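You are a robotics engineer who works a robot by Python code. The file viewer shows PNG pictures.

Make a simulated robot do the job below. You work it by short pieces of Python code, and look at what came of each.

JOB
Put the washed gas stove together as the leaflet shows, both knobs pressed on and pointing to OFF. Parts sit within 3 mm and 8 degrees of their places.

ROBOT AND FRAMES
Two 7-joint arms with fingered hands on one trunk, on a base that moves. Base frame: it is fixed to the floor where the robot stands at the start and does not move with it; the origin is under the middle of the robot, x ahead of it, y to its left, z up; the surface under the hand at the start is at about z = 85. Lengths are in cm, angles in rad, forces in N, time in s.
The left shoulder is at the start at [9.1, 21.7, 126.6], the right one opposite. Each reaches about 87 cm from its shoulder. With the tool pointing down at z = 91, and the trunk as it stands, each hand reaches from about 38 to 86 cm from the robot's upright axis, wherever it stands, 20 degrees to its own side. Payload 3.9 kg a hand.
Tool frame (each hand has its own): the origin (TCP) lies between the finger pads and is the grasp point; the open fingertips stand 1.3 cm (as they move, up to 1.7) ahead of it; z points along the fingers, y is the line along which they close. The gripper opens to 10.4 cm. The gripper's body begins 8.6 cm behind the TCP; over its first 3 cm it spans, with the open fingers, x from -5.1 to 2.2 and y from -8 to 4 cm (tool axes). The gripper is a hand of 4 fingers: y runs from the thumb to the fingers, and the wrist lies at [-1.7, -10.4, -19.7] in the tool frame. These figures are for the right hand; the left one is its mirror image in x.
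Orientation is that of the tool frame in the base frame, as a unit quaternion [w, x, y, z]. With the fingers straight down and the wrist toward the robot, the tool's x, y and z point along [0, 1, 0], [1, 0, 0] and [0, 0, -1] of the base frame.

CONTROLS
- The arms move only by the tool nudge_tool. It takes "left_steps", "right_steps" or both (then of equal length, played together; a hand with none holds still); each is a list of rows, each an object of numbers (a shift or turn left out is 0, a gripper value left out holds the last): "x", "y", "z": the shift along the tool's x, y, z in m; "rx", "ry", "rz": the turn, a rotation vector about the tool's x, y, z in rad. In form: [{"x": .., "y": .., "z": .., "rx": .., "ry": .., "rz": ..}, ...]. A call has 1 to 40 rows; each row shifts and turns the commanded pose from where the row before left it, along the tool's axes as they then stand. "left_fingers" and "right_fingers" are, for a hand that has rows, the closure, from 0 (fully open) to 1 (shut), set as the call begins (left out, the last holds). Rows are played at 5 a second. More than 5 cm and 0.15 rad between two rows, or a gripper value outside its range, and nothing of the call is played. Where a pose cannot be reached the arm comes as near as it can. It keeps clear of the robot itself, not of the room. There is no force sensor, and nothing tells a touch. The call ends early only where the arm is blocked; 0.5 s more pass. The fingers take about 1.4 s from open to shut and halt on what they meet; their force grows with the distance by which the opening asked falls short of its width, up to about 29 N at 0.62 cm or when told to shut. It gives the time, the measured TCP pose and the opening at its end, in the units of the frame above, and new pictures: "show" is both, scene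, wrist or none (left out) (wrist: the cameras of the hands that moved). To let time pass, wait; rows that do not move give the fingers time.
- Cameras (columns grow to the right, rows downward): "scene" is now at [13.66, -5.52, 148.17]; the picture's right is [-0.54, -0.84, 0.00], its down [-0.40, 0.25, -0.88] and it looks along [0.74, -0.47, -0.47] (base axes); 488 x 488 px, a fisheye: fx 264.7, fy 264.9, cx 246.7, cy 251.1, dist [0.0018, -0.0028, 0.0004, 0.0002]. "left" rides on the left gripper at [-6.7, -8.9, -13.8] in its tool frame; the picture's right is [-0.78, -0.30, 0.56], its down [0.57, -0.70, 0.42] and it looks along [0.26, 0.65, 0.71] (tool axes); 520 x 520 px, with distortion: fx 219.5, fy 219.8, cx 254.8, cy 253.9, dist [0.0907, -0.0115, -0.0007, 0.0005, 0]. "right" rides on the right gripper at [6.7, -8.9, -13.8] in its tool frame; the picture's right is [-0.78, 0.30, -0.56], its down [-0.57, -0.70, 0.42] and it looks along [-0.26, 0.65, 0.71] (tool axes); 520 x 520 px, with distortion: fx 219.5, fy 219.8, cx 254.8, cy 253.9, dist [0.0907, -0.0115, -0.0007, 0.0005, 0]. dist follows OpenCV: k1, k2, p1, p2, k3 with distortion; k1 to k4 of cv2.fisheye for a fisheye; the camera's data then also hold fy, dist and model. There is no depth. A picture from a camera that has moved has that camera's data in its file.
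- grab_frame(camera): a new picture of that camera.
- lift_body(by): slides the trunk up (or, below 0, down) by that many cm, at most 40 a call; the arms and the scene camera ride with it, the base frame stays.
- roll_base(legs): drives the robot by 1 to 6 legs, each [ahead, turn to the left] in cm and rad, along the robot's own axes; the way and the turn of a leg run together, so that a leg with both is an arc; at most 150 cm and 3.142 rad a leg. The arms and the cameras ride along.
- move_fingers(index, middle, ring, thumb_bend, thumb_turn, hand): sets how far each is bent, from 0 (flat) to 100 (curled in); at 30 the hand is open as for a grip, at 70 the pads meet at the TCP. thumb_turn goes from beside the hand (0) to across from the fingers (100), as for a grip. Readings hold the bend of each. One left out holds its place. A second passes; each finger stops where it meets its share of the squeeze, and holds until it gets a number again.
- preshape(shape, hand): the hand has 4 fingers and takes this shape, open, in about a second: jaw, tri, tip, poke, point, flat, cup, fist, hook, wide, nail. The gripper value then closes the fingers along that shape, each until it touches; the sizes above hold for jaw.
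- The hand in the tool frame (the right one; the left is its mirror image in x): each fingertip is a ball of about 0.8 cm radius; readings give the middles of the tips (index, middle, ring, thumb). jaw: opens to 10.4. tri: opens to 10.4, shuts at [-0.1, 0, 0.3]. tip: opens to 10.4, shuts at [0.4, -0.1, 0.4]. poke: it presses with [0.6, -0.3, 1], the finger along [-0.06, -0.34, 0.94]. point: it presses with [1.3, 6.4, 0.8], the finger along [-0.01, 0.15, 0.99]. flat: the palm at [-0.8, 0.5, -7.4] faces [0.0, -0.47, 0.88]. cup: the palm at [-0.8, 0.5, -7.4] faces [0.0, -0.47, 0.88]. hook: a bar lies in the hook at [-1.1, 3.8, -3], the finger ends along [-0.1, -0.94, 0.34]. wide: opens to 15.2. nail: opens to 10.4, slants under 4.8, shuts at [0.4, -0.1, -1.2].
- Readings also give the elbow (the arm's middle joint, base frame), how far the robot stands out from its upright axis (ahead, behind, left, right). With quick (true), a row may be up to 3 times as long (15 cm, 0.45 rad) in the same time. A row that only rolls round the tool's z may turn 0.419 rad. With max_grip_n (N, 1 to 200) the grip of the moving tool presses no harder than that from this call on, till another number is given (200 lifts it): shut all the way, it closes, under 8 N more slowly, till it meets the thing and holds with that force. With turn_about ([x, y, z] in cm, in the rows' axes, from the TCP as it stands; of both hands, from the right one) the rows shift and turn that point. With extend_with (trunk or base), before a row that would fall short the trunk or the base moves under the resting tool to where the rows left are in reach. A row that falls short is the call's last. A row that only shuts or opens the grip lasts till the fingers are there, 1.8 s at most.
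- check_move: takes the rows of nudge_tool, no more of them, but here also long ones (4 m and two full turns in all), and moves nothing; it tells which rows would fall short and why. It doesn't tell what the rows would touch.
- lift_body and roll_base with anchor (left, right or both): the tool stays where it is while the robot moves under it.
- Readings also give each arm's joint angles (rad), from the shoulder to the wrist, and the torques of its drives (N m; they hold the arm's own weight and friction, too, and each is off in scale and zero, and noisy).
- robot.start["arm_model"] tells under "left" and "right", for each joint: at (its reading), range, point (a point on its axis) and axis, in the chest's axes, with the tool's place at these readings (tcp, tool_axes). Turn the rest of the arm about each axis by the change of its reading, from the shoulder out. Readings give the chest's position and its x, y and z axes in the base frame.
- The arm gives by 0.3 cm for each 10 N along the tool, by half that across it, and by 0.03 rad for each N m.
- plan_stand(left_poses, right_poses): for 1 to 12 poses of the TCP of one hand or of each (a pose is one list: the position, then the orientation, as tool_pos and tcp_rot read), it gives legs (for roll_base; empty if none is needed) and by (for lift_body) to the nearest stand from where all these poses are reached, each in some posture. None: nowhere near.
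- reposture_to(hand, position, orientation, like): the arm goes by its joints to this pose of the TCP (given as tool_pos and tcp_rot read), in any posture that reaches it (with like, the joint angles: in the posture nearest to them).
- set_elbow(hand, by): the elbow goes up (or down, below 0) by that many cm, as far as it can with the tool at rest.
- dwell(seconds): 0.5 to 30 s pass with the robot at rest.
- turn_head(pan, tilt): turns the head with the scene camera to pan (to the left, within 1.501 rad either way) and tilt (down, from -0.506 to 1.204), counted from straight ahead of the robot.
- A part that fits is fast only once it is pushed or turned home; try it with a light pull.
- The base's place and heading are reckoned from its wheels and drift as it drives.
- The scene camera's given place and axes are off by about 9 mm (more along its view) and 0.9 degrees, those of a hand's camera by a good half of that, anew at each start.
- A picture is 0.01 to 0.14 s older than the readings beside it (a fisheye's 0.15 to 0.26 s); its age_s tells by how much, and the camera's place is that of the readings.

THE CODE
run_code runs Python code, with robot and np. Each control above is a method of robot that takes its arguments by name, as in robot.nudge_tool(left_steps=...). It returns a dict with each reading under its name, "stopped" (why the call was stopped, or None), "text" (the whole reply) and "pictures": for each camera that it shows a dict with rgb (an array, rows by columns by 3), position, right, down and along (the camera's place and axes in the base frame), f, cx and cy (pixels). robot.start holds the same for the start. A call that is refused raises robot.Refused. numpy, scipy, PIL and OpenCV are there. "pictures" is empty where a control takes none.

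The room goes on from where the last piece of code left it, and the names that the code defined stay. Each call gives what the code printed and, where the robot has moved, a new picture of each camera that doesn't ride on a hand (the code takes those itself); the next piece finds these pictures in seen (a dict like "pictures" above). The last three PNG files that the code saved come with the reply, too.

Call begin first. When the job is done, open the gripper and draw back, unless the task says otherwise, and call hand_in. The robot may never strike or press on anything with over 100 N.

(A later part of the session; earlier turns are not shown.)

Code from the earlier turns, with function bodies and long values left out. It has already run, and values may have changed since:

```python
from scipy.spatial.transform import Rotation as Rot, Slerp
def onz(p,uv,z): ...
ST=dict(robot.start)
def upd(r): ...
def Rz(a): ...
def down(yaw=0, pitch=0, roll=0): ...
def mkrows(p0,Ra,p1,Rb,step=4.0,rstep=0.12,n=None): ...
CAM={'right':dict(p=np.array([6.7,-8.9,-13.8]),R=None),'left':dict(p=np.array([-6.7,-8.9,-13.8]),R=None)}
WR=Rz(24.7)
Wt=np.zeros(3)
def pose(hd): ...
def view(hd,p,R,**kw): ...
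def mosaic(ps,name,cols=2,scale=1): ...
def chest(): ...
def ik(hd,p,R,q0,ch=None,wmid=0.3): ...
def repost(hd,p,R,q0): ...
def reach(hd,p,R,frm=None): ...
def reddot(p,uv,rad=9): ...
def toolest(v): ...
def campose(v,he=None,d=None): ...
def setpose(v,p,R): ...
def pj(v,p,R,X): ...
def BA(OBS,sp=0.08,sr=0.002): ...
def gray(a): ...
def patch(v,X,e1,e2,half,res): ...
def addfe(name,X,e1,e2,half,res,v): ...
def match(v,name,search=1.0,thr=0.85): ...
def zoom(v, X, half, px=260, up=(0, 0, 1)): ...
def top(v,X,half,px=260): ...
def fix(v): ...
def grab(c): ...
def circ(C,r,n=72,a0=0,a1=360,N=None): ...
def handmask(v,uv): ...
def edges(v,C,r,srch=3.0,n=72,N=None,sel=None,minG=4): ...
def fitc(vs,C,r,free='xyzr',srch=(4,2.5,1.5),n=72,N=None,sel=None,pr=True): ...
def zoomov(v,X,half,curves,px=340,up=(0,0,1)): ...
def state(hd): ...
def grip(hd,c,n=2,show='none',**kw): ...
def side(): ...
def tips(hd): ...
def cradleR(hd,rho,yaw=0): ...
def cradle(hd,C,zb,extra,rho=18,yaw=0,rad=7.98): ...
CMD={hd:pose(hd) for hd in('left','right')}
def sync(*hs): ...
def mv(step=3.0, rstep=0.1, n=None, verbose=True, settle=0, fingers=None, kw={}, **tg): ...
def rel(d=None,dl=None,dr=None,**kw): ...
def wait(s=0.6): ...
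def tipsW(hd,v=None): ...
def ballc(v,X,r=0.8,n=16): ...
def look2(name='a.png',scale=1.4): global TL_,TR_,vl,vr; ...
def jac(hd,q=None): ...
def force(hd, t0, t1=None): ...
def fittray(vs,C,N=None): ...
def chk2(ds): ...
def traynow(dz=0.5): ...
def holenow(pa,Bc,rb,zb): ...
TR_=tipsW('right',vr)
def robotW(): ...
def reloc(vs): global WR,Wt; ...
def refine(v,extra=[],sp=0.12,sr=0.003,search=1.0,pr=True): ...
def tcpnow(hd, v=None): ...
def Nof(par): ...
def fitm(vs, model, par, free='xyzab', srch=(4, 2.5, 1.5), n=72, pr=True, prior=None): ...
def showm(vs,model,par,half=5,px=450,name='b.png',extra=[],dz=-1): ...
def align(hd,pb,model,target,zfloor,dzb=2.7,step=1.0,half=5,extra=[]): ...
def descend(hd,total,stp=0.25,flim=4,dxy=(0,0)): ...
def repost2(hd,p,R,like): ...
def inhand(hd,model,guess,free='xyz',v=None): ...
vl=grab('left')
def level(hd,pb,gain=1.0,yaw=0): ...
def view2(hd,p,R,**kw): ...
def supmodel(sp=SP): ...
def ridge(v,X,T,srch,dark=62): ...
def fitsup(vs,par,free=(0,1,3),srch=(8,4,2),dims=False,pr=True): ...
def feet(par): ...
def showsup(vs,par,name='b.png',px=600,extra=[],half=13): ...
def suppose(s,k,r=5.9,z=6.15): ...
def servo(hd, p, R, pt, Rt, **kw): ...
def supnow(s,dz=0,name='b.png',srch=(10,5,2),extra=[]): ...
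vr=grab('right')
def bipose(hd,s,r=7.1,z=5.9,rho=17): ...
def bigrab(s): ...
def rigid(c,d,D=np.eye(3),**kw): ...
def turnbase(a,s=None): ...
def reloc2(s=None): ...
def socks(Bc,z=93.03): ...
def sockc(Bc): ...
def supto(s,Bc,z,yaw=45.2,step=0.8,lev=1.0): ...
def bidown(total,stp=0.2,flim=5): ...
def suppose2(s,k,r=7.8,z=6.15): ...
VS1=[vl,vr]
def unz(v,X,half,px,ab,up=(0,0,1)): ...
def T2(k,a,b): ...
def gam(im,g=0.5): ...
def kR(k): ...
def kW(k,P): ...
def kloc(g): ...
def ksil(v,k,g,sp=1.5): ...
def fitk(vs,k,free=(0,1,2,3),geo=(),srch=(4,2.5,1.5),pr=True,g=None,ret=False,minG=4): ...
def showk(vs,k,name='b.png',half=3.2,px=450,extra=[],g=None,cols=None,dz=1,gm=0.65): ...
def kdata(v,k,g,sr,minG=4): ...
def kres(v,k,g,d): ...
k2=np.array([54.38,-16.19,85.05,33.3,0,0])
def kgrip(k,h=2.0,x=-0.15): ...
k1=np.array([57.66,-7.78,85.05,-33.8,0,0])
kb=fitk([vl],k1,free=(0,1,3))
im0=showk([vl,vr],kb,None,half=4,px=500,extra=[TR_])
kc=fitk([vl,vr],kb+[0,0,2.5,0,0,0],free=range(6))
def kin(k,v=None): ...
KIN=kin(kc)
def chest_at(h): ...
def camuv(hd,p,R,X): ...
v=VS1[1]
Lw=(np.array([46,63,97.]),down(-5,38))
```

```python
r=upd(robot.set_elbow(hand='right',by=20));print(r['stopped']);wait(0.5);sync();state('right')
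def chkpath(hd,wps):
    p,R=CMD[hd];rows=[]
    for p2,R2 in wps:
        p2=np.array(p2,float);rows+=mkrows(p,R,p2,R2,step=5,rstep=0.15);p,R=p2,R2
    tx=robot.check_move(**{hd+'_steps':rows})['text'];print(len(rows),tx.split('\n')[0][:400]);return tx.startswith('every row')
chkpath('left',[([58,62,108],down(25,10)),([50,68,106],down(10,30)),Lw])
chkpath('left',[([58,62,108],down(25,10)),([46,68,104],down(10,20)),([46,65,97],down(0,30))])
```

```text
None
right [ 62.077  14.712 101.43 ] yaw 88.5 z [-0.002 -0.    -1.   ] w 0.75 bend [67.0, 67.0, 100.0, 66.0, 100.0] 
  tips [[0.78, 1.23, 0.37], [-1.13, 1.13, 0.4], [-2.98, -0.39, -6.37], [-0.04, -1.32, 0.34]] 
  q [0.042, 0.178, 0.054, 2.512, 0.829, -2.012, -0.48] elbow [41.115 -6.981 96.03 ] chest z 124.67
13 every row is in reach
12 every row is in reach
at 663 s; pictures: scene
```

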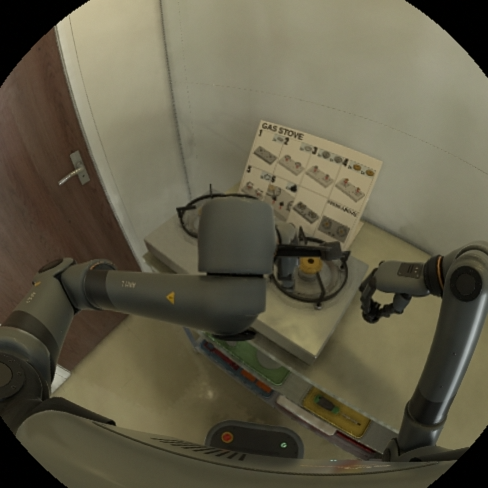

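```python
mv(left=([58,62,108],down(25,10)),step=5,rstep=0.14);mv(left=([50,68,106],down(10,30)),step=5,rstep=0.14);mv(left=Lw,step=3,rstep=0.14,settle=1);state('left')
if reach('right',[67,19,102],down(88)):
    mv(right=([67,19,102],down(88)),settle=1)
    r=upd(robot.set_elbow(hand='right',by=22));print(r['stopped'],r['text'][:200]);wait(0.5);sync('right');state('right')
look2()
```

```text
left at [ 57.979  61.992 108.08 ] err [-0.021 -0.008  0.08 ] rot [-0.32  0.06 -0.02] w 3.68 elbow [ 11.  63. 118.] t 664.7
  left at [ 49.746  67.952 105.87 ] err [-0.254 -0.048 -0.13 ] rot [ 0.02 -0.01 -0.05] w 3.68 elbow [ -3.  58. 121.] t 666.0
  left at [46.016 63.17  96.98 ] err [ 0.016  0.17  -0.02 ] rot [-0.23 -0.28  0.37] w 3.68 elbow [ -5.  57. 121.] t 667.4
left [46.016 63.17  96.98 ] yaw -4.5 z [ 0.618 -0.053 -0.785] w 3.68 bend [57.0, 93.0, 95.0, 56.0, 100.0] 
  tips [[-0.87, 2.51, 0.36], [1.12, -0.47, -4.6], [3.0, -0.7, -5.38], [-0.01, -2.67, 0.35]] 
  q [-0.532, 1.433, -0.134, 2.119, 0.667, 0.253, 0.421] elbow [ -4.566  56.943 120.83 ] chest z 124.48
  right at [ 66.911  19.034 102.   ] err [-0.089  0.034 -0.   ] rot [-0.27  0.18  0.16] w 0.8 elbow [48. -9. 99.] t 668.6
None t: 670.5
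left_tool_pos: [68.21, 37.93, 97.04]
left_tcp_rot: [0.283, 0.815, 0.478, 0.164]
left_gripper_width: 3.68
left_shape: tip
left_bend: [57.0, 93.0, 95.0, 56.0, 100.0]
left_fingertips: [[-0.87, 2
right [ 66.934  19.056 101.99 ] yaw 88.0 z [-0.002 -0.002 -1.   ] w 0.8 bend [68.0, 67.0, 100.0, 66.0, 100.0] 
  tips [[0.75, 1.11, 0.41], [-1.13, 1.13, 0.4], [-3.03, -0.42, -6.55], [-0.04, -1.32, 0.34]] 
  q [0.375, 1.382, -0.424, 2.36, 1.468, -0.995, -0.084] elbow [ 55.669 -24.496 120.02 ] chest z 124.76
tipsL [48.278 61.999 98.261 44.278 63.171 95.068] tipsR [ 66.258  20.194 101.546  66.963  17.738 101.62 ] gap 43.62
 fing [-0.87, 2.51, 0.36] [-0.01, -2.67, 0.35] [0.75, 1.11, 0.41] [-0.04, -1.32, 0.34]
 tq [5.1, 9.06, 6.86, 4.85, -0.66, 1.05, 0.07] [8.68, 7.14, 8.55, 1.02, -0.73, 0.57, 0.03]
at 671 s; pictures: scene, a.png
```

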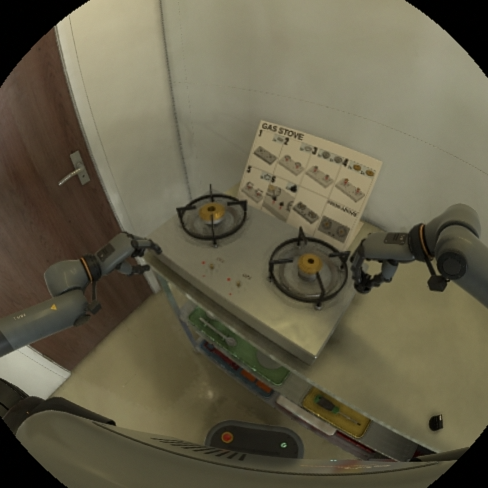

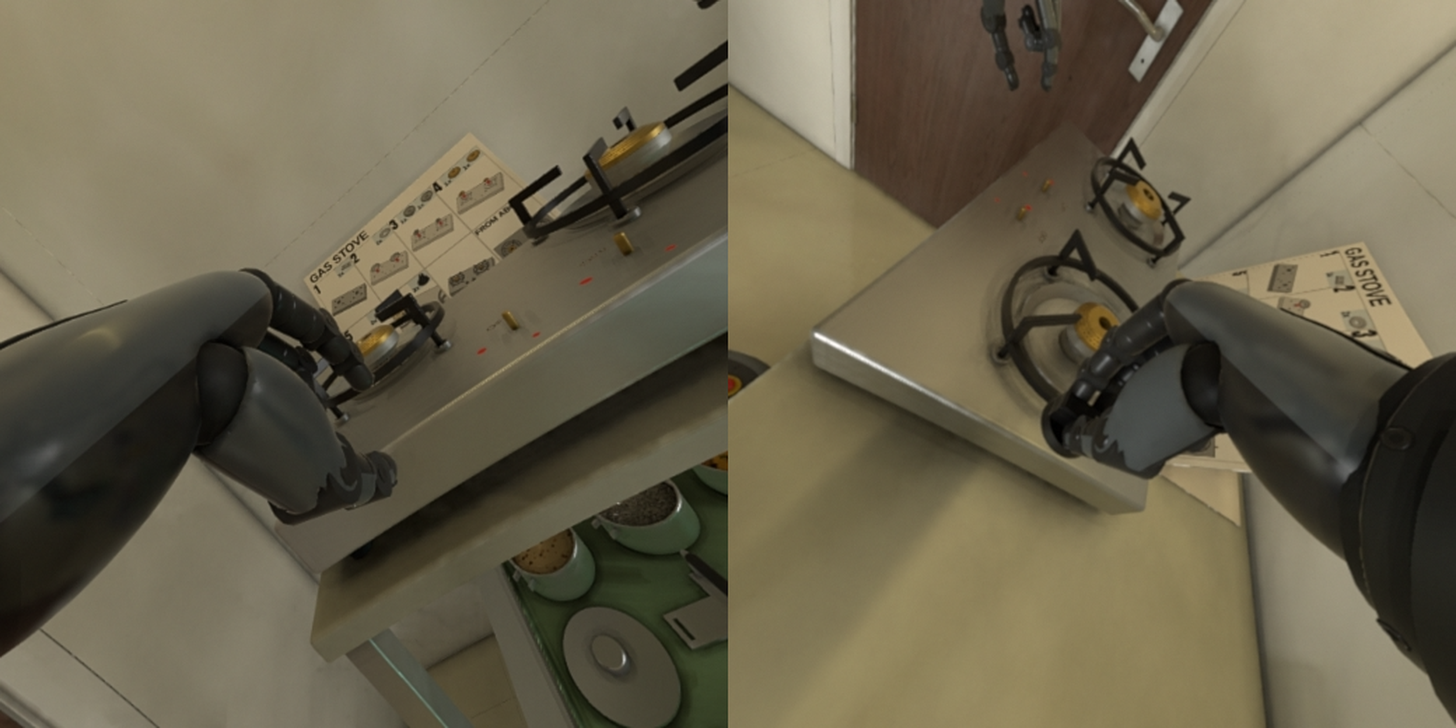

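```python
SL=np.array([55.21,51.60,92.55]);SR=np.array([55.25,43.21,92.55])
R=down(92)
if chkpath('right',[([67,19,105.5],R),([55.2,51.6,105.5],R),([55.2,51.6,99.2],R)]):
    mv(right=([67,19,105.5],R));mv(right=([55.2,51.6,105.5],R),step=3,settle=1)
    if (WR@np.array(ST['right_elbow'])+Wt)[2]>108: mv(right=([55.2,51.6,99.2],R),step=1.5,settle=2)
state('right');look2('a.png');refine(vl);refine(vr)
def kpred(v=None):
    p,R=tcpnow('right',v or vr);Rk=R@KIN[1];yaw=np.degrees(np.arctan2(Rk[1,0],Rk[0,0]));t=Rot.from_matrix(Rk@Rz(-yaw)).as_rotvec()
    return np.r_[p+R@KIN[0],yaw,t[:2]]
k=kpred();print(k);k=fitk([vl,vr],k,free=range(6))
def stem(S): return np.concatenate([circ(S+[0,0,z],0.3,8) for z in(0,1.5)])
showk([vl,vr],k,'b.png',half=4.5,px=700,extra=[stem(SL)],dz=-1)
```

```text
10 every row is in reach
  right at [ 66.924  18.743 105.45 ] err [-0.076 -0.257 -0.05 ] rot [ 0.    0.   -0.09] w 0.8 elbow [ 56. -24. 121.] t 671.9
  right at [ 55.272  51.482 105.61 ] err [ 0.072 -0.118  0.11 ] rot [ 0.11  0.03 -0.2 ] w 0.79 elbow [ 62.   7. 116.] t 675.0
  right at [55.223 51.372 99.29 ] err [ 0.023 -0.228  0.09 ] rot [ 0.11  0.03 -0.2 ] w 0.79 elbow [ 61.   6. 114.] t 676.7
right [55.223 51.372 99.29 ] yaw 91.8 z [-0.     0.002 -1.   ] w 0.79 bend [68.0, 68.0, 100.0, 66.0, 100.0] 
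  tips [[0.75, 1.11, 0.41], [-1.13, 1.13, 0.4], [-3.03, -0.42, -6.55], [-0.04, -1.32, 0.34]] 
  q [1.082, 0.384, -1.101, 1.724, 0.932, -1.11, 0.363] elbow [ 61.163   6.45  113.64 ] chest z 124.73
tipsL [48.272 62.012 98.261 44.272 63.185 95.067] tipsR [54.416 52.5   98.849 55.283 50.096 98.917] gap 11.30
 fing [-0.87, 2.51, 0.36] [-0.01, -2.67, 0.35] [0.75, 1.11, 0.41] [-0.04, -1.32, 0.34]
 tq [5.2, 9.23, 7.61, 4.42, -0.58, 1.08, 0.06] [14.41, 0.49, 8.97, 2.81, -1.06, 0.67, 0.06]
  refine left 9 med 0.07 max 0.29 [-0.154 -0.086 -0.005 -0.013  0.028  0.01 ]
  refine right 5 med 0.12 max 0.16 [-0.041 -0.06   0.028 -0.003  0.008  0.169]
[55.192 51.269 96.96  -0.977 -0.025  0.013]
  knob [55.177 51.222 97.091  1.96 ] tilt [-1.2  1.5] n [43, 40] med 0.10 inl 0.90 {}
at 677 s; pictures: scene, a.png, b.png
```

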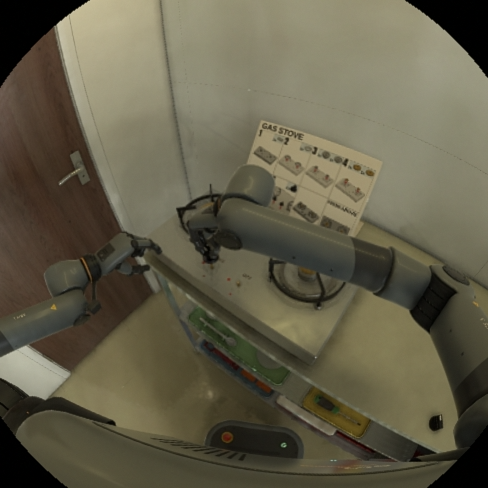

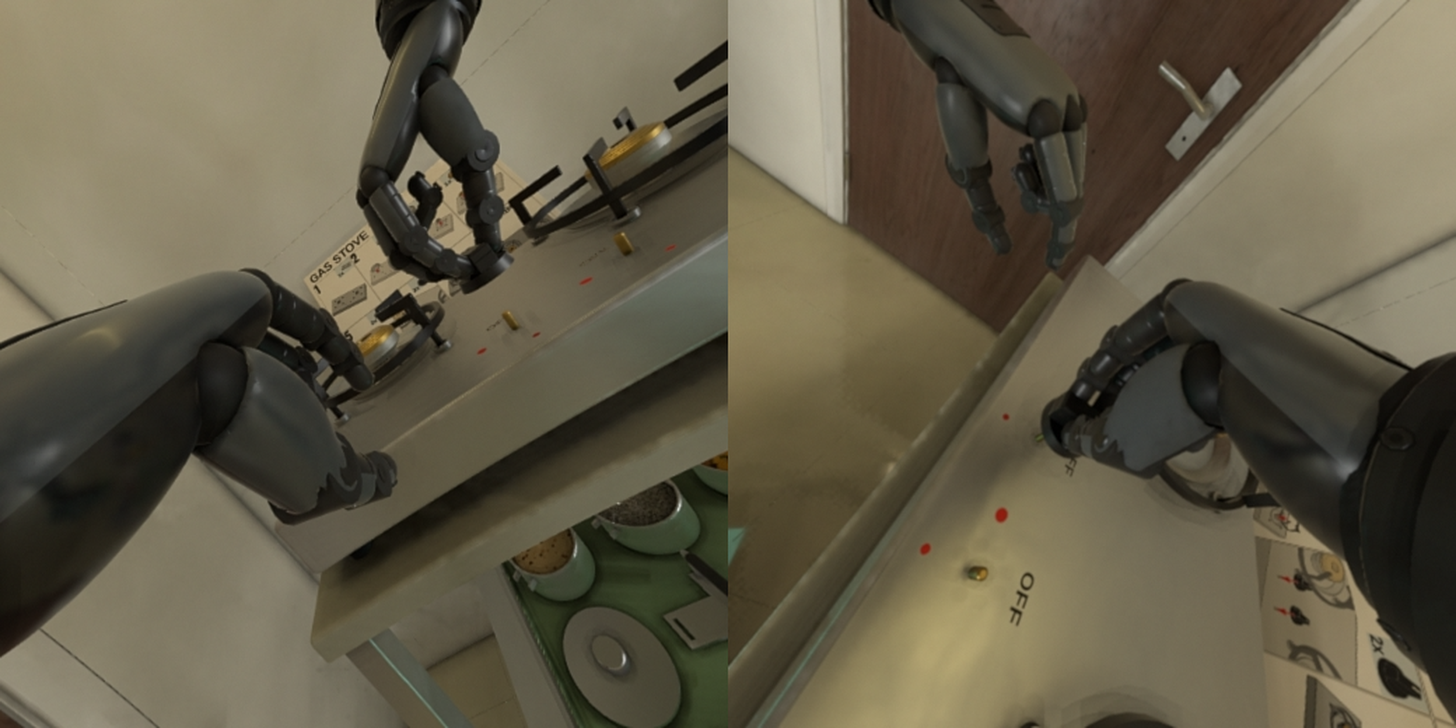

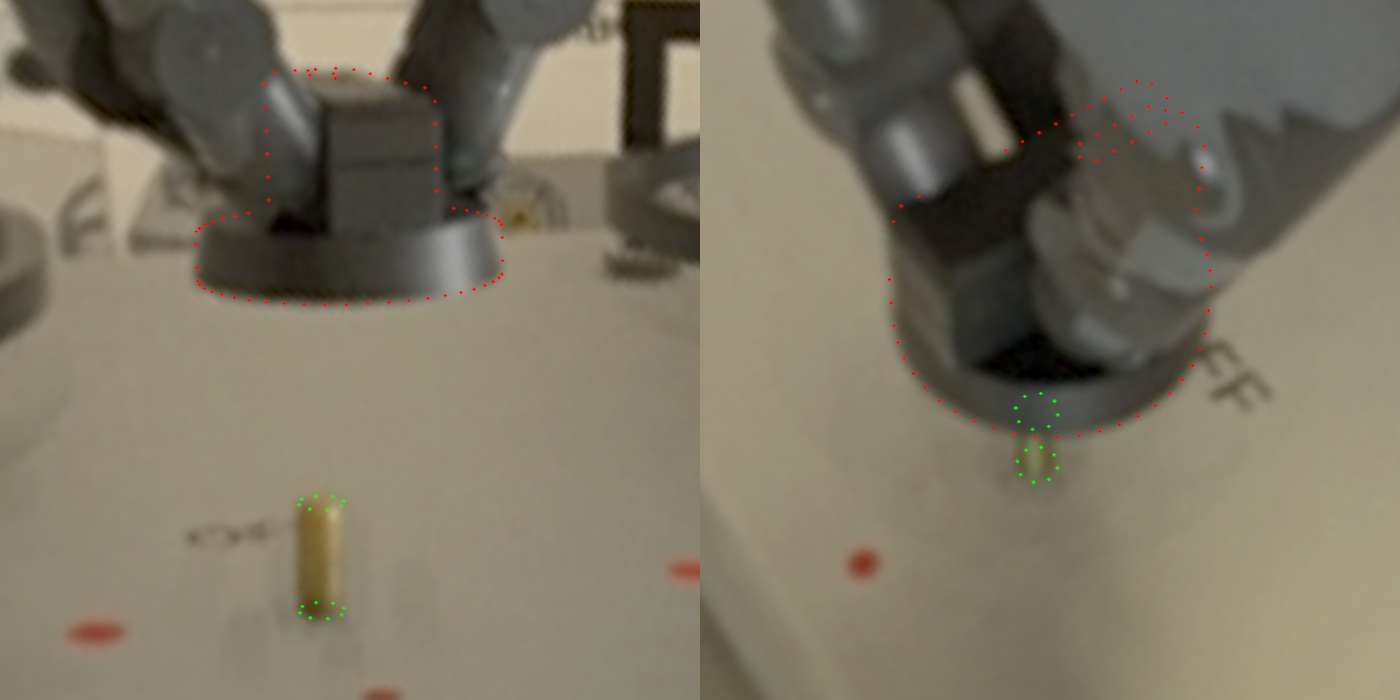

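```python
def know(k,S,name='b.png',free=range(6),half=3.5):
    look2(None);refine(vl,pr=False);refine(vr,pr=False);k=fitk([vl,vr],k,free=free,srch=(3,2,1.5));print('  knob - stem',(k[:3]-S).round(2))
    if name: showk([vl,vr],k,name,half=half,px=700,extra=[stem(S)],dz=0)
    return k
def kto(k,T,yaw=0.2,lev=1.0,step=0.6,**kw):
    D=Rz(yaw-k[3])@Rot.from_rotvec([-k[4]*lev,-k[5]*lev,0]).as_matrix();T=np.array(T,float)
    mv(right=(T+D@(CMD['right'][0]-k[:3]),D@CMD['right'][1]),step=step,rstep=0.02,settle=2,**kw)
    k=k.copy();k[:3]=T;k[3]=yaw;k[4:]*=1-lev;return k
SL=np.array([55.21,51.62,92.55])
k[3]=0.5
k=kto(k,SL+[0,0,2.3],lev=0.9);k=know(k,SL)
```

```text
right at [55.115 51.63  97.   ] err [-0.07  -0.327  0.034] rot [-0.04 -0.17  0.21] w 0.79 elbow [ 61.   6. 113.] t 678.0
tipsL [48.274 62.008 98.262 44.275 63.181 95.068] tipsR [54.279 52.807 96.588 55.148 50.404 96.636] gap 10.99
 fing [-0.87, 2.51, 0.36] [-0.01, -2.67, 0.35] [0.75, 1.11, 0.41] [-0.04, -1.32, 0.34]
 tq [5.34, 9.23, 7.17, 4.85, -0.61, 1.1, 0.06] [14.44, 1.0, 9.03, 3.56, -1.0, 0.55, 0.05]
  knob [55.136 51.718 94.783  1.533] tilt [0.4 0.7] n [45, 42] med 0.11 inl 0.84 {}
  knob - stem [-0.07  0.1   2.23]
at 678 s; pictures: scene, b.png
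```

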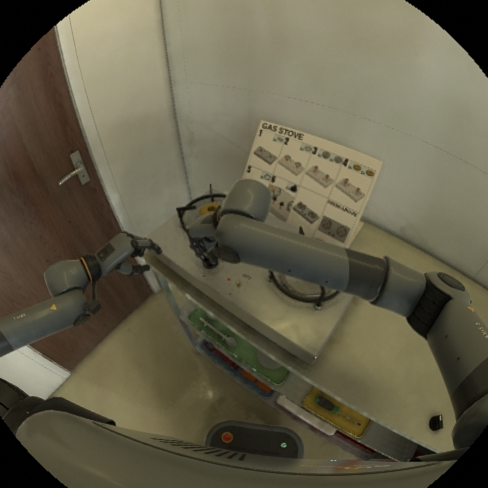

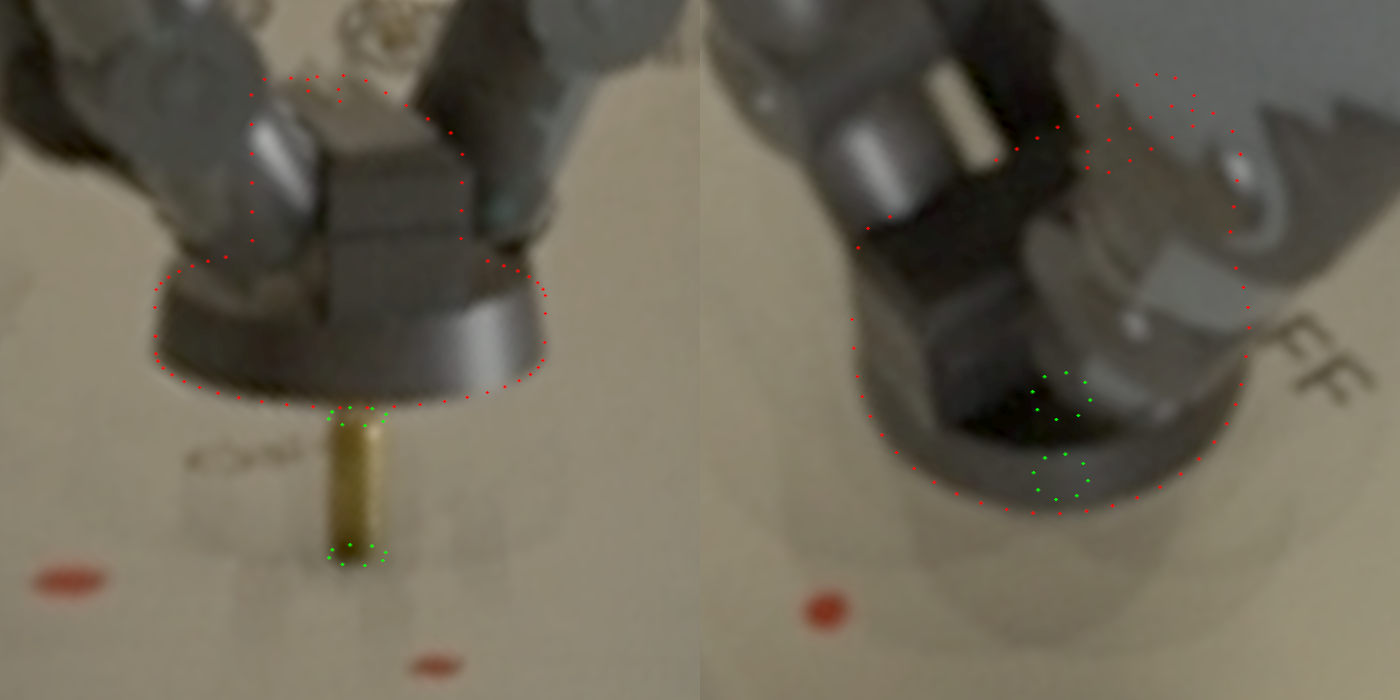

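```python
k[3]=0.5
k=kto(k,SL+[0,0,1.8],lev=0.7,step=0.3);k=know(k,SL,name=None)
e=k[:2]-SL[:2]
if np.abs(e).max()>0.06:
    k[3]=0.2;k=kto(k,SL+[0,0,1.75],lev=0.0,step=0.3);k=know(k,SL,name=None)
T0=list(ST['right_joint torques'])
d=descend('right',0.9,stp=0.15,flim=7)
k[2]-=d;k=know(k,SL)
```

```text
right at [55.198 51.856 96.61 ] err [-0.044 -0.013  0.077] rot [0.25 0.19 0.04] w 0.79 elbow [ 60.   6. 112.] t 678.9
tipsL [48.281 62.016 98.251 44.281 63.189 95.057] tipsR [54.444 52.924 96.218 55.292 50.513 96.266] gap 10.88
 fing [-0.87, 2.51, 0.36] [-0.01, -2.67, 0.35] [0.75, 1.11, 0.41] [-0.04, -1.32, 0.34]
 tq [4.91, 8.94, 7.09, 4.93, -0.55, 1.06, -0.02] [14.39, 0.36, 9.07, 3.65, -1.01, 0.58, 0.06]
  knob [55.283 51.733 94.364  1.327] tilt [-0.   0.7] n [46, 42] med 0.15 inl 0.83 {}
  knob - stem [0.07 0.11 1.81]
  right at [55.089 51.64  96.47 ] err [-0.081 -0.115  0.002] rot [0.23 0.3  0.04] w 0.79 elbow [ 60.   6. 112.] t 679.8
tipsL [48.279 62.021 98.251 44.279 63.194 95.057] tipsR [54.321 52.744 96.024 55.168 50.333 96.074] gap 11.07
 fing [-0.87, 2.51, 0.36] [-0.01, -2.67, 0.35] [0.75, 1.11, 0.41] [-0.04, -1.32, 0.34]
 tq [5.25, 8.67, 7.12, 4.82, -0.56, 1.02, 0.08] [14.49, -0.08, 8.9, 3.27, -1.0, 0.66, 0.01]
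  knob [55.135 51.535 94.326  0.749] tilt [0.8 0.4] n [46, 39] med 0.19 inl 0.82 {}
  knob - stem [-0.07 -0.08  1.78]
  down 0.15 meas 0.11 F [ 0.  -1.4  1. ] w 0.78
  down 0.30 meas 0.16 F [ 0.  -0.2  0.1] w 0.71
  down 0.45 meas 0.32 F [ 0.1 -0.1  0.1] w 0.71
  down 0.60 meas 0.50 F [ 0.  -0.1 -0. ] w 0.71
  down 0.75 meas 0.75 F [-0.  -0.1  0.1] w 0.75
  down 0.90 meas 0.84 F [ 0.4 -0.6  0.3] w 0.75
tipsL [48.276 62.014 98.251 44.277 63.187 95.057] tipsR [54.361 52.888 95.214 55.213 50.378 95.289] gap 10.97
 fing [-0.87, 2.51, 0.36] [-0.01, -2.67, 0.35] [0.79, 1.21, 0.44] [0.0, -1.32, 0.34]
 tq [4.95, 9.04, 7.03, 4.9, -0.62, 1.05, 0.13] [14.28, 0.77, 8.97, 3.5, -1.05, 0.67, 0.02]
  knob [55.23  51.645 93.456  1.318] tilt [-0.2 -0.5] n [49, 40] med 0.19 inl 0.79 {}
  knob - stem [0.02 0.02 0.91]
at 683 s; pictures: scene, b.png
```

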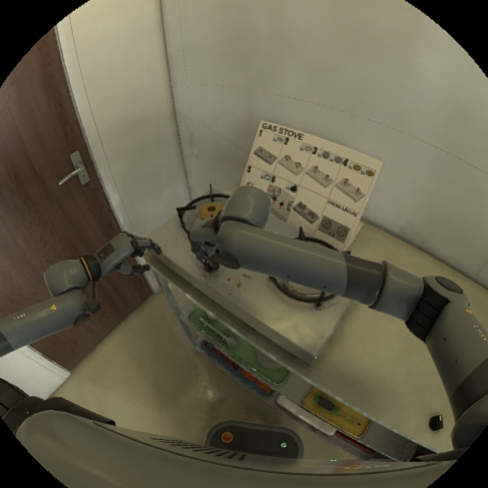

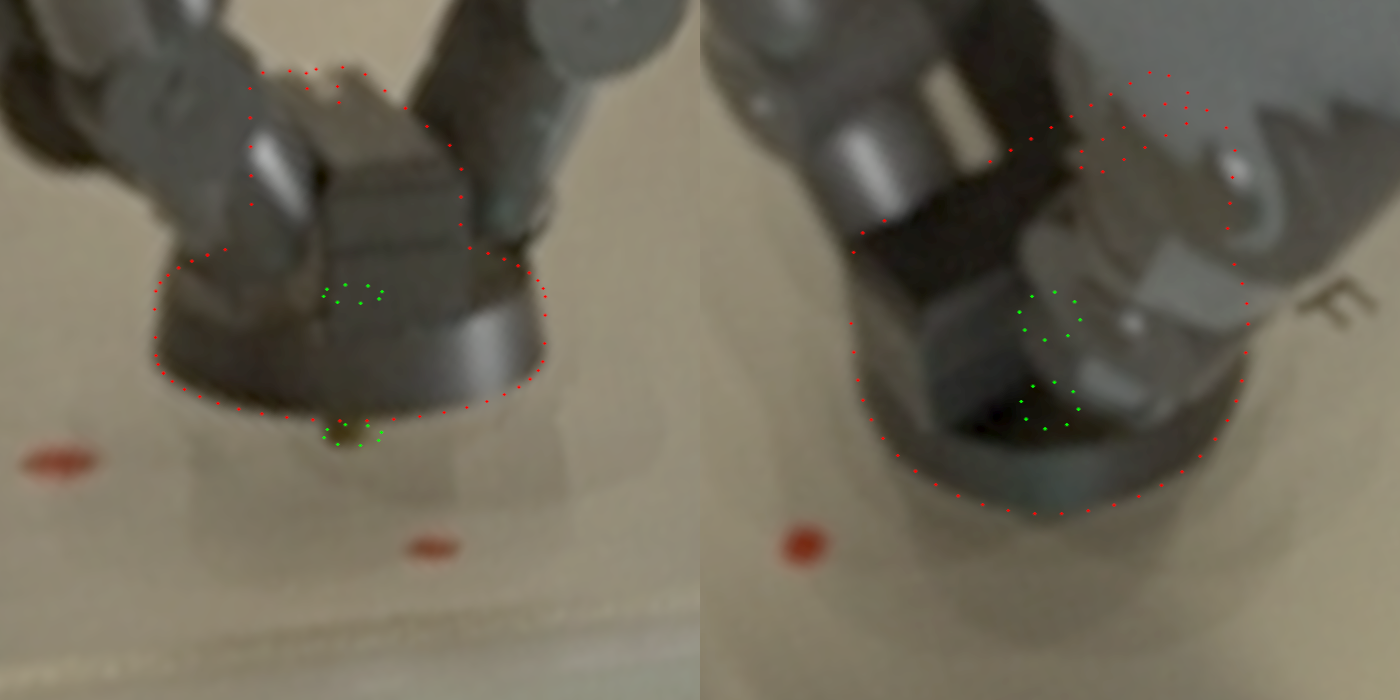

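```python
def press(k,S,total,stp=0.15,flim=12,T0=None):
    done=0
    while done<total-1e-6:
        done+=stp;rel(dr=[0,0,-stp],n=1,settle=1,verbose=False);F=force('right',T0)
        v=grab('left');refine(v,pr=False);k=fitk([v],k,free=(2,),srch=(3,1.5),pr=False)
        print('  cmd %.2f tcp %.2f knob h %.2f'%(CMD['right'][0][2],pose('right')[0][2],k[2]-S[2]),'F',F,'tips',ST['right_fingertips'][0],ST['right_fingertips'][1],ST['right_fingertips'][3])
        if F[2]<-flim: break
    return k
k=press(k,SL,1.35,flim=12,T0=T0);k=know(k,SL)
```

```text
cmd 95.42 tcp 95.56 knob h 0.76 F [-0.1 -0.1  0. ] tips [0.79, 1.21, 0.44] [-1.13, 1.13, 0.4] [0.0, -1.32, 0.34]
  cmd 95.27 tcp 95.36 knob h 0.63 F [ 0.1 -1.7  0.8] tips [0.79, 1.21, 0.44] [-1.13, 1.13, 0.4] [0.0, -1.32, 0.34]
  cmd 95.12 tcp 95.24 knob h 0.49 F [ 0.1 -1.7  1.1] tips [0.79, 1.21, 0.44] [-1.13, 1.13, 0.4] [0.0, -1.32, 0.34]
  cmd 94.97 tcp 95.10 knob h 0.37 F [-0.  -0.9  0.4] tips [0.79, 1.21, 0.44] [-1.13, 1.13, 0.4] [0.0, -1.32, 0.34]
  cmd 94.82 tcp 94.84 knob h 0.15 F [-0.1 -0.3  0.1] tips [0.79, 1.21, 0.44] [-1.13, 1.13, 0.4] [0.0, -1.32, 0.34]
  cmd 94.67 tcp 94.76 knob h 0.05 F [ 0.8 -1.1  0.1] tips [0.79, 1.21, 0.44] [-1.13, 1.13, 0.4] [0.0, -1.32, 0.34]
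  cmd 94.52 tcp 94.61 knob h -0.05 F [-0.5 -1.7 -1. ] tips [0.79, 1.21, 0.44] [-1.13, 1.13, 0.4] [0.0, -1.32, 0.34]
  cmd 94.37 tcp 94.65 knob h -0.01 F [ 0.  -2.3 -3.5] tips [0.79, 1.08, 0.35] [-1.13, 1.13, 0.4] [0.0, -1.32, 0.34]
  cmd 94.22 tcp 94.65 knob h 0.00 F [-0.6 -1.5 -6.4] tips [0.79, 1.08, 0.35] [-1.13, 1.13, 0.4] [0.0, -1.32, 0.34]
tipsL [48.196 61.996 98.244 44.199 63.167 95.047] tipsR [54.369 52.747 94.372 55.22  50.368 94.364] gap 11.02
 fing [-0.87, 2.51, 0.36] [-0.01, -2.67, 0.35] [0.79, 1.08, 0.35] [0.0, -1.32, 0.34]
 tq [4.72, 8.67, 6.76, 4.91, -0.62, 1.06, 0.03] [11.5, 0.43, 5.75, 2.01, -0.29, -0.23, -0.09]
  knob [55.188 51.63  92.535  0.563] tilt [0.1 1.3] n [44, 45] med 0.21 inl 0.81 {}
  knob - stem [-0.02  0.01 -0.02]
at 688 s; pictures: scene, b.png
```

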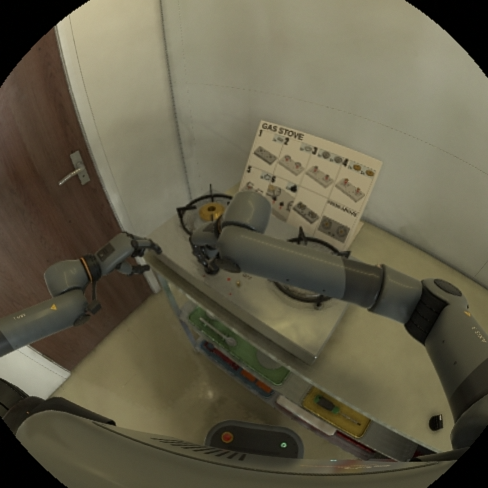

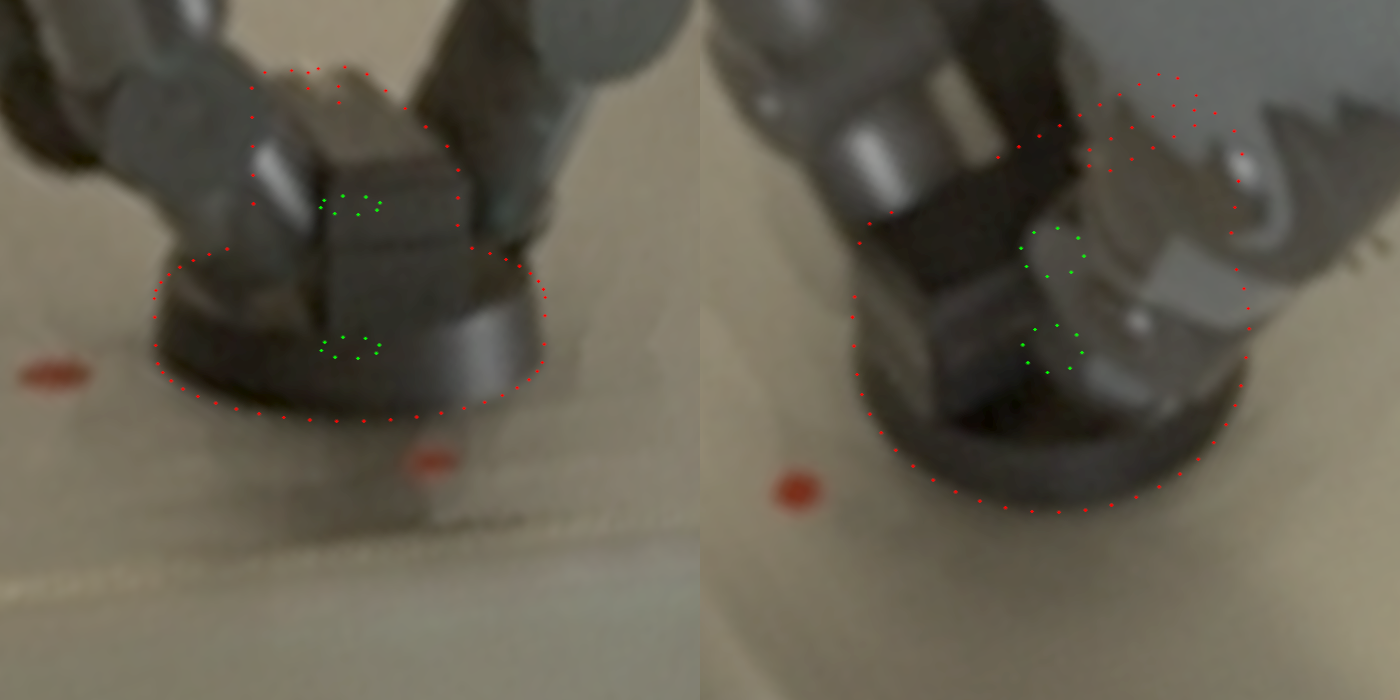

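```python
k=press(k,SL,1.2,stp=0.2,flim=17,T0=T0);wait(0.5);print(force('right',T0))
def pull(k,S,total,stp=0.15,flim=3.5,T0=None,hmax=0.35):
    done=0
    while done<total-1e-6:
        done+=stp;rel(dr=[0,0,stp],n=1,settle=1,verbose=False);F=force('right',T0)
        v=grab('left');refine(v,pr=False);k=fitk([v],k,free=(2,),srch=(3,1.5),pr=False)
        print('  cmd %.2f tcp %.2f knob h %.2f'%(CMD['right'][0][2],pose('right')[0][2],k[2]-S[2]),'F',F,'tips',ST['right_fingertips'][0],ST['right_fingertips'][1],ST['right_fingertips'][3])
        if F[2]>flim or k[2]-S[2]>hmax: break
    return k
k=pull(k,SL,2.4,stp=0.2,T0=T0);k=know(k,SL)
```

```text
cmd 94.02 tcp 94.64 knob h -0.01 F [ -0.3   0.9 -12.5] tips [0.79, 1.08, 0.35] [-1.13, 1.13, 0.4] [0.0, -1.32, 0.34]
  cmd 93.82 tcp 94.64 knob h -0.01 F [  0.3   0.6 -12.6] tips [0.79, 1.08, 0.35] [-1.13, 1.13, 0.4] [0.0, -1.32, 0.34]
  cmd 93.62 tcp 94.64 knob h -0.01 F [  0.5   3.5 -18.9] tips [0.79, 1.08, 0.35] [-1.13, 1.13, 0.4] [0.0, -1.32, 0.34]
[  0.3   2.  -17.6]
  cmd 93.82 tcp 94.64 knob h -0.01 F [  0.9   1.6 -14.4] tips [0.79, 1.08, 0.35] [-1.13, 1.13, 0.4] [0.0, -1.32, 0.34]
  cmd 94.02 tcp 94.64 knob h -0.02 F [ -0.1  -0.2 -11.3] tips [0.79, 1.08, 0.35] [-1.13, 1.13, 0.4] [0.0, -1.32, 0.34]
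  cmd 94.22 tcp 94.64 knob h -0.02 F [ 1.1  0.1 -7.7] tips [0.79, 1.08, 0.35] [-1.13, 1.13, 0.4] [0.0, -1.32, 0.34]
  cmd 94.42 tcp 94.64 knob h -0.01 F [ 0.4 -1.6 -4.7] tips [0.79, 1.08, 0.35] [-1.13, 1.13, 0.4] [0.0, -1.32, 0.34]
  cmd 94.62 tcp 94.65 knob h 0.00 F [ 1.1 -4.1 -1.1] tips [0.79, 1.21, 0.39] [-1.13, 1.13, 0.4] [0.0, -1.32, 0.34]
  cmd 94.82 tcp 94.72 knob h -0.00 F [ 2.2 -3.1  2.1] tips [0.79, 1.21, 0.39] [-1.13, 1.13, 0.4] [0.0, -1.32, 0.34]
  cmd 95.02 tcp 94.76 knob h -0.00 F [ 2.  -3.9  5.1] tips [0.79, 1.21, 0.39] [-1.13, 1.13, 0.4] [0.0, -1.32, 0.34]
tipsL [48.206 62.127 98.181 44.208 63.297 94.983] tipsR [54.468 52.84  94.342 55.319 50.33  94.389] gap 11.13
 fing [-0.87, 2.51, 0.36] [-0.01, -2.67, 0.35] [0.79, 1.21, 0.39] [0.0, -1.32, 0.34]
 tq [4.58, 9.07, 6.97, 5.06, -0.54, 1.12, 0.04] [15.95, 2.1, 10.51, 3.79, -1.58, 0.41, -0.01]
  knob [55.196 51.639 92.545 -1.012] tilt [0.5 0.6] n [47, 47] med 0.19 inl 0.78 {}
  knob - stem [-0.01  0.02 -0.  ]
at 694 s; pictures: scene, b.png
```

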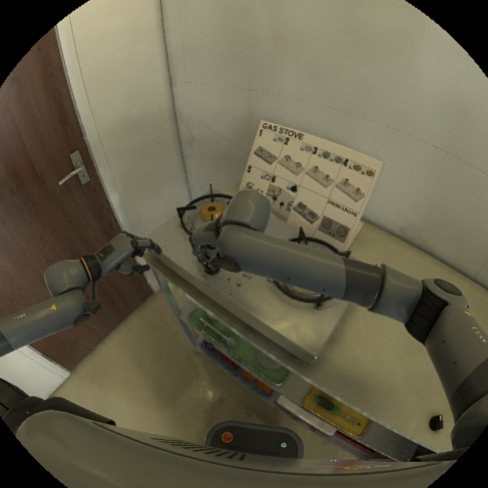

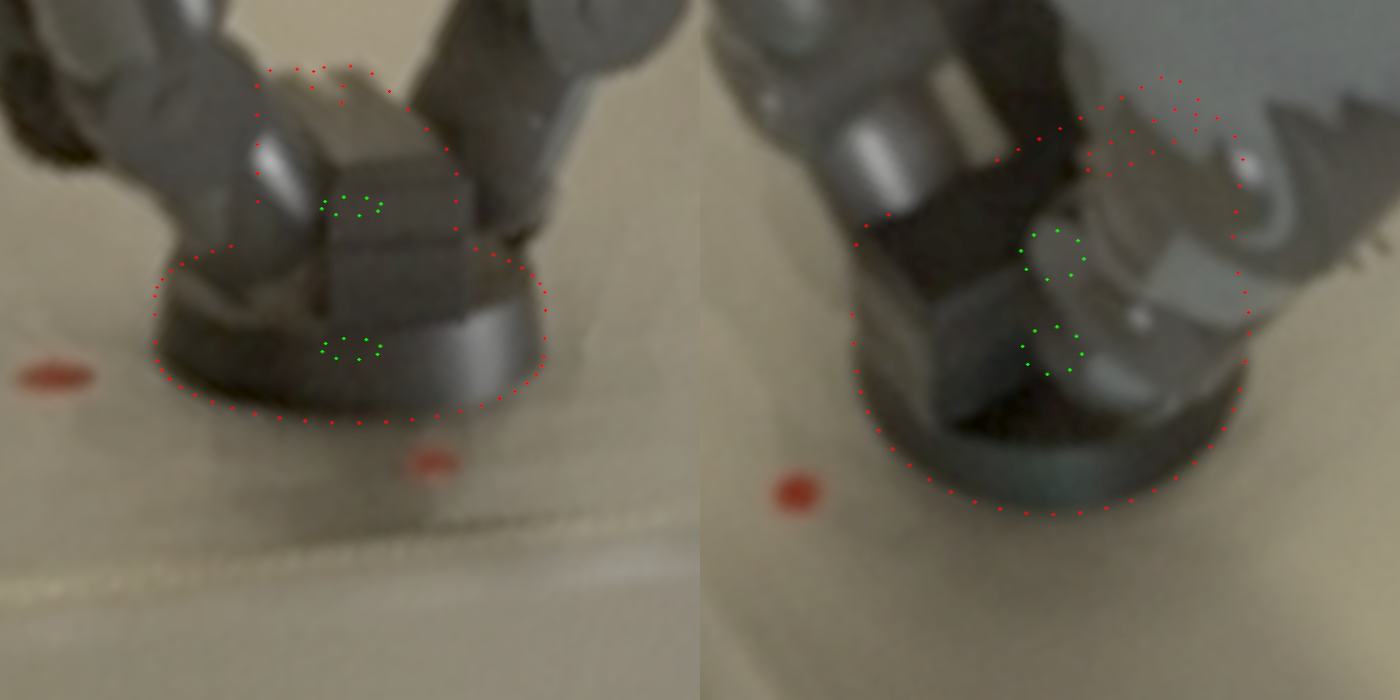

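```python
rel(dr=[-0.05,0.15,-0.55],n=2,settle=2);print(force('right',T0))
grip('right',0.7,n=4);wait(0.3);state('right')
rel(dr=[0,0,4],step=0.8,settle=0);rel(dr=[3,-1,4],step=2,settle=2)
look2('a.png');refine(vl);refine(vr)
kL=fitk([vl,vr],np.r_[SL,0,0,0],free=range(6));fitk([vr],np.r_[SL,0,0,0],free=(0,1,3))
showk([vl,vr],kL,'b.png',half=4.5,px=600,dz=1)
```

```text
right at [55.255 51.662 94.71 ] err [ 0.135 -0.244  0.242] rot [ 0.09 -0.09 -0.08] w 0.77 elbow [ 60.   6. 112.] t 694.7
[ 0.8 -1.5 -0. ]
Traceback (most recent call last):
  File "code132", line 2, in <module>
    grip('right',0.7,n=4);wait(0.3);state('right')
                          ~~~~^^^^^
  File "code33", line 30, in wait
    def wait(s=0.6): return upd(robot.dwell(seconds=s))
                                ~~~~~~~~~~~^^^^^^^^^^^
Refused: 0.3 is not a number from 0.5 to 30
at 697 s; pictures: scene
```

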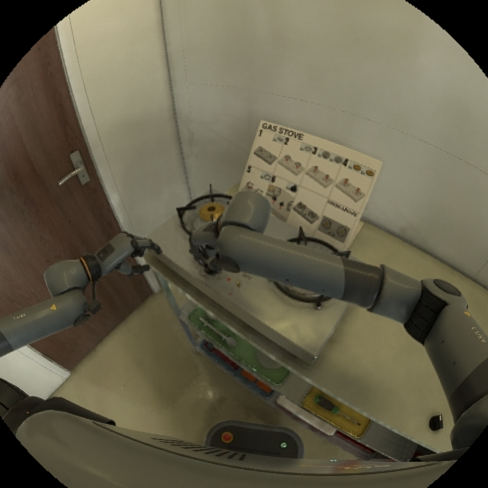

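```python
state('right')
if ST['right_gripper_width']>2.5:
    rel(dr=[0,0,4],step=0.8,settle=0);rel(dr=[3,-1,5],step=2,settle=2)
    look2('a.png');refine(vl);refine(vr)
    kL=fitk([vl,vr],np.r_[SL,0,0,0],free=range(6));fitk([vr],np.r_[SL,0,0,0],free=(0,1,3))
    showk([vl,vr],kL,'b.png',half=4.5,px=600,dz=1)
```

```text
right [55.358 51.676 94.62 ] yaw 91.3 z [ 0.034  0.014 -0.999] w 2.98 bend [58.0, 58.0, 95.0, 58.0, 100.0] 
  tips [[0.91, 2.22, 0.39], [-1.05, 2.27, 0.38], [-3.0, -0.65, -5.42], [-0.02, -2.44, 0.29]] 
  q [1.018, 0.356, -1.168, 1.676, 0.812, -1.028, 0.37] elbow [ 60.073   6.211 111.78 ] chest z 124.62
  right at [55.372 51.815 98.55 ] err [ 0.252 -0.091  0.082] rot [-0.03 -0.11 -0.08] w 2.98 elbow [ 61.   6. 113.] t 698.1
  right at [ 58.414  50.685 103.51 ] err [ 0.294 -0.22   0.042] rot [-0.03 -0.11 -0.08] w 2.98 elbow [ 62.   6. 116.] t 699.4
tipsL [48.214 62.037 98.198 44.217 63.208 95.   ] tipsR [ 57.428  52.9   103.144  58.467  48.263 103.213] gap 12.04
 fing [-0.87, 2.51, 0.36] [-0.01, -2.67, 0.35] [0.91, 2.22, 0.39] [-0.02, -2.44, 0.29]
 tq [5.05, 8.83, 6.98, 4.66, -0.61, 1.06, 0.04] [15.21, 1.68, 9.21, 2.79, -1.04, 0.49, 0.08]
  refine left 16 med 0.09 max 0.35 [-0.093 -0.102  0.038 -0.015  0.057  0.002]
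  refine right 12 med 0.12 max 0.27 [-0.01   0.002  0.031  0.042  0.066  0.106]
  knob [55.198 51.642 92.551  3.681] tilt [1.3 0.8] n [66, 55] med 0.27 inl 0.77 {}
  knob [55.207 51.611 92.55   1.302] tilt [0. 0.] n [53] med 0.22 inl 0.85 {}
at 699 s; pictures: scene, a.png, b.png
```

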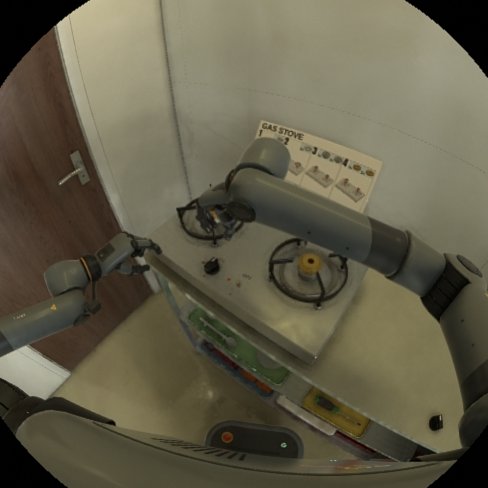

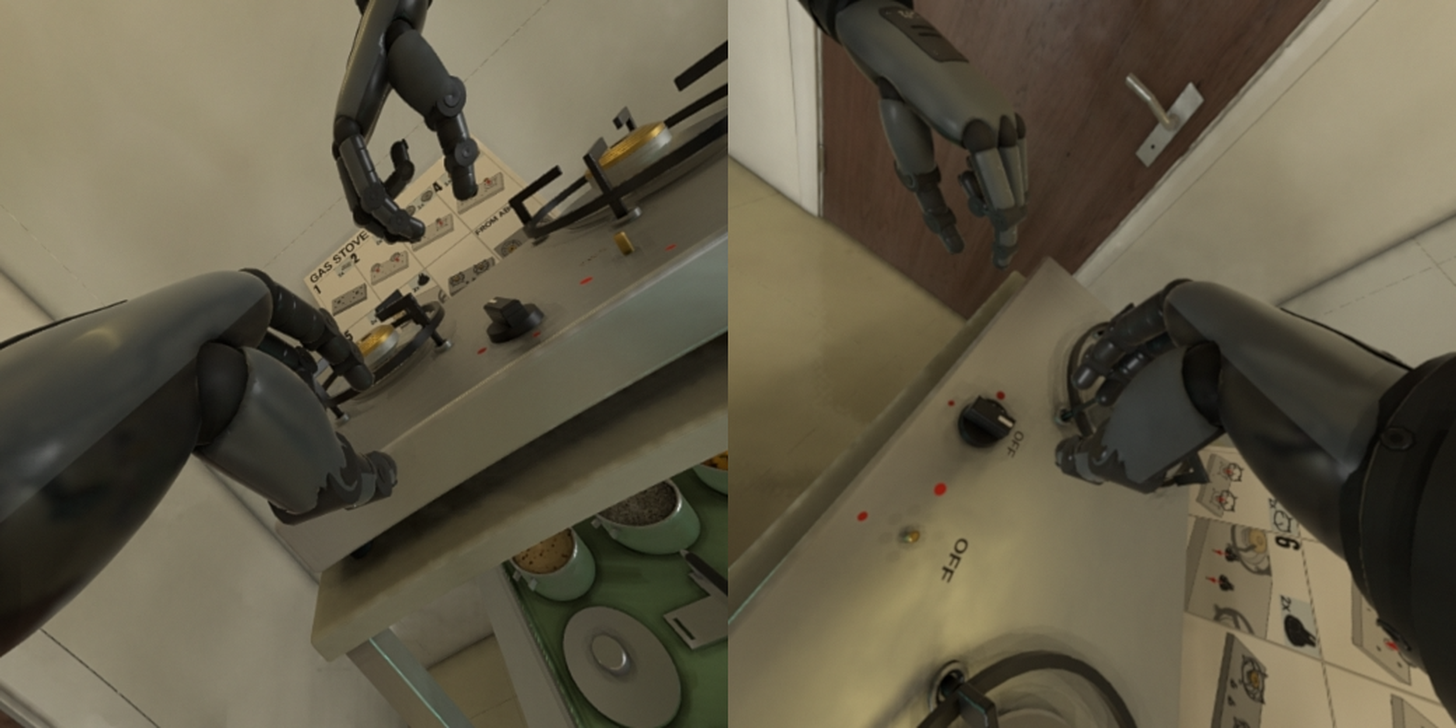

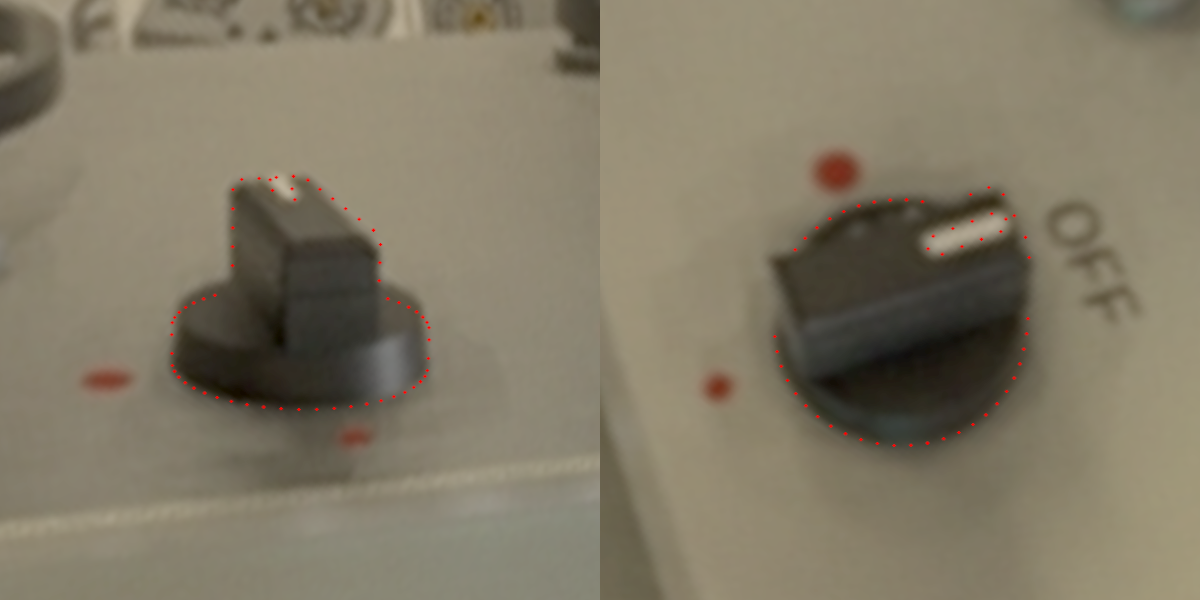

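```python
p2,R2=kgrip(k2,h=2.15)
for h in (29,15,5,-5):
    ch=chest_at(h)
    for dz in (0,8,17):
        q,e,m,el=ik('right',p2+[0,0,dz],R2,np.array(ST['right_joint angles']),ch);print(h,dz,q.round(2),e,m,el.round(0))
chkpath('right',[([66,25,106],down(92)),([64,0,104],down(110)),(p2+[0,0,8],R2),(p2,R2)])
print(robotW())
```

```text
29 0 [ 0.89  2.19 -1.82  2.2   2.49 -0.85 -2.21] 0.0 0.31 [ 44. -29. 137.]
29 8 [ 0.94  2.44 -1.67  2.33  2.51 -1.06 -2.12] 0.01 0.12 [ 38. -28. 140.]
29 17 [-0.97  0.88  1.11  2.38  2.14 -1.89 -1.47] 0.01 0.12 [ 28. -32. 117.]
15 0 [ 0.    1.92 -0.65  2.16  2.36 -0.93 -1.95] 0.0 0.35 [ 40. -34. 133.]
15 8 [ 1.03  2.12 -1.51  2.3   2.4  -1.09 -1.89] 0.0 0.21 [ 36. -34. 136.]
15 17 [-0.72  1.28  0.81  2.31  2.19 -1.71 -1.44] 0.0 0.21 [ 29. -37. 121.]
5 0 [ 0.03  1.49 -0.42  2.12  1.96 -1.27 -1.66] 0.0 0.4 [ 33. -38. 121.]
5 8 [-0.14  1.61 -0.07  2.2   2.14 -1.36 -1.6 ] 0.0 0.31 [ 31. -39. 125.]
5 17 [ 1.17  2.   -1.26  2.28  2.48 -1.34 -1.69] 0.0 0.24 [ 31. -37. 136.]
-5 0 [ 0.56  1.36 -0.9   2.03  1.95 -1.3  -1.63] 0.0 0.48 [ 32. -39. 120.]
-5 8 [ 0.61  1.48 -0.76  2.13  2.1  -1.38 -1.56] 0.0 0.38 [ 31. -39. 124.]
-5 17 [ 0.67  1.58 -0.59  2.17  2.3  -1.51 -1.48] 0.0 0.34 [ 30. -40. 127.]
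19 every row is in reach
(array([17.872, 11.229]), np.float64(28.94214667256172))
at 699 s; pictures: scene
```

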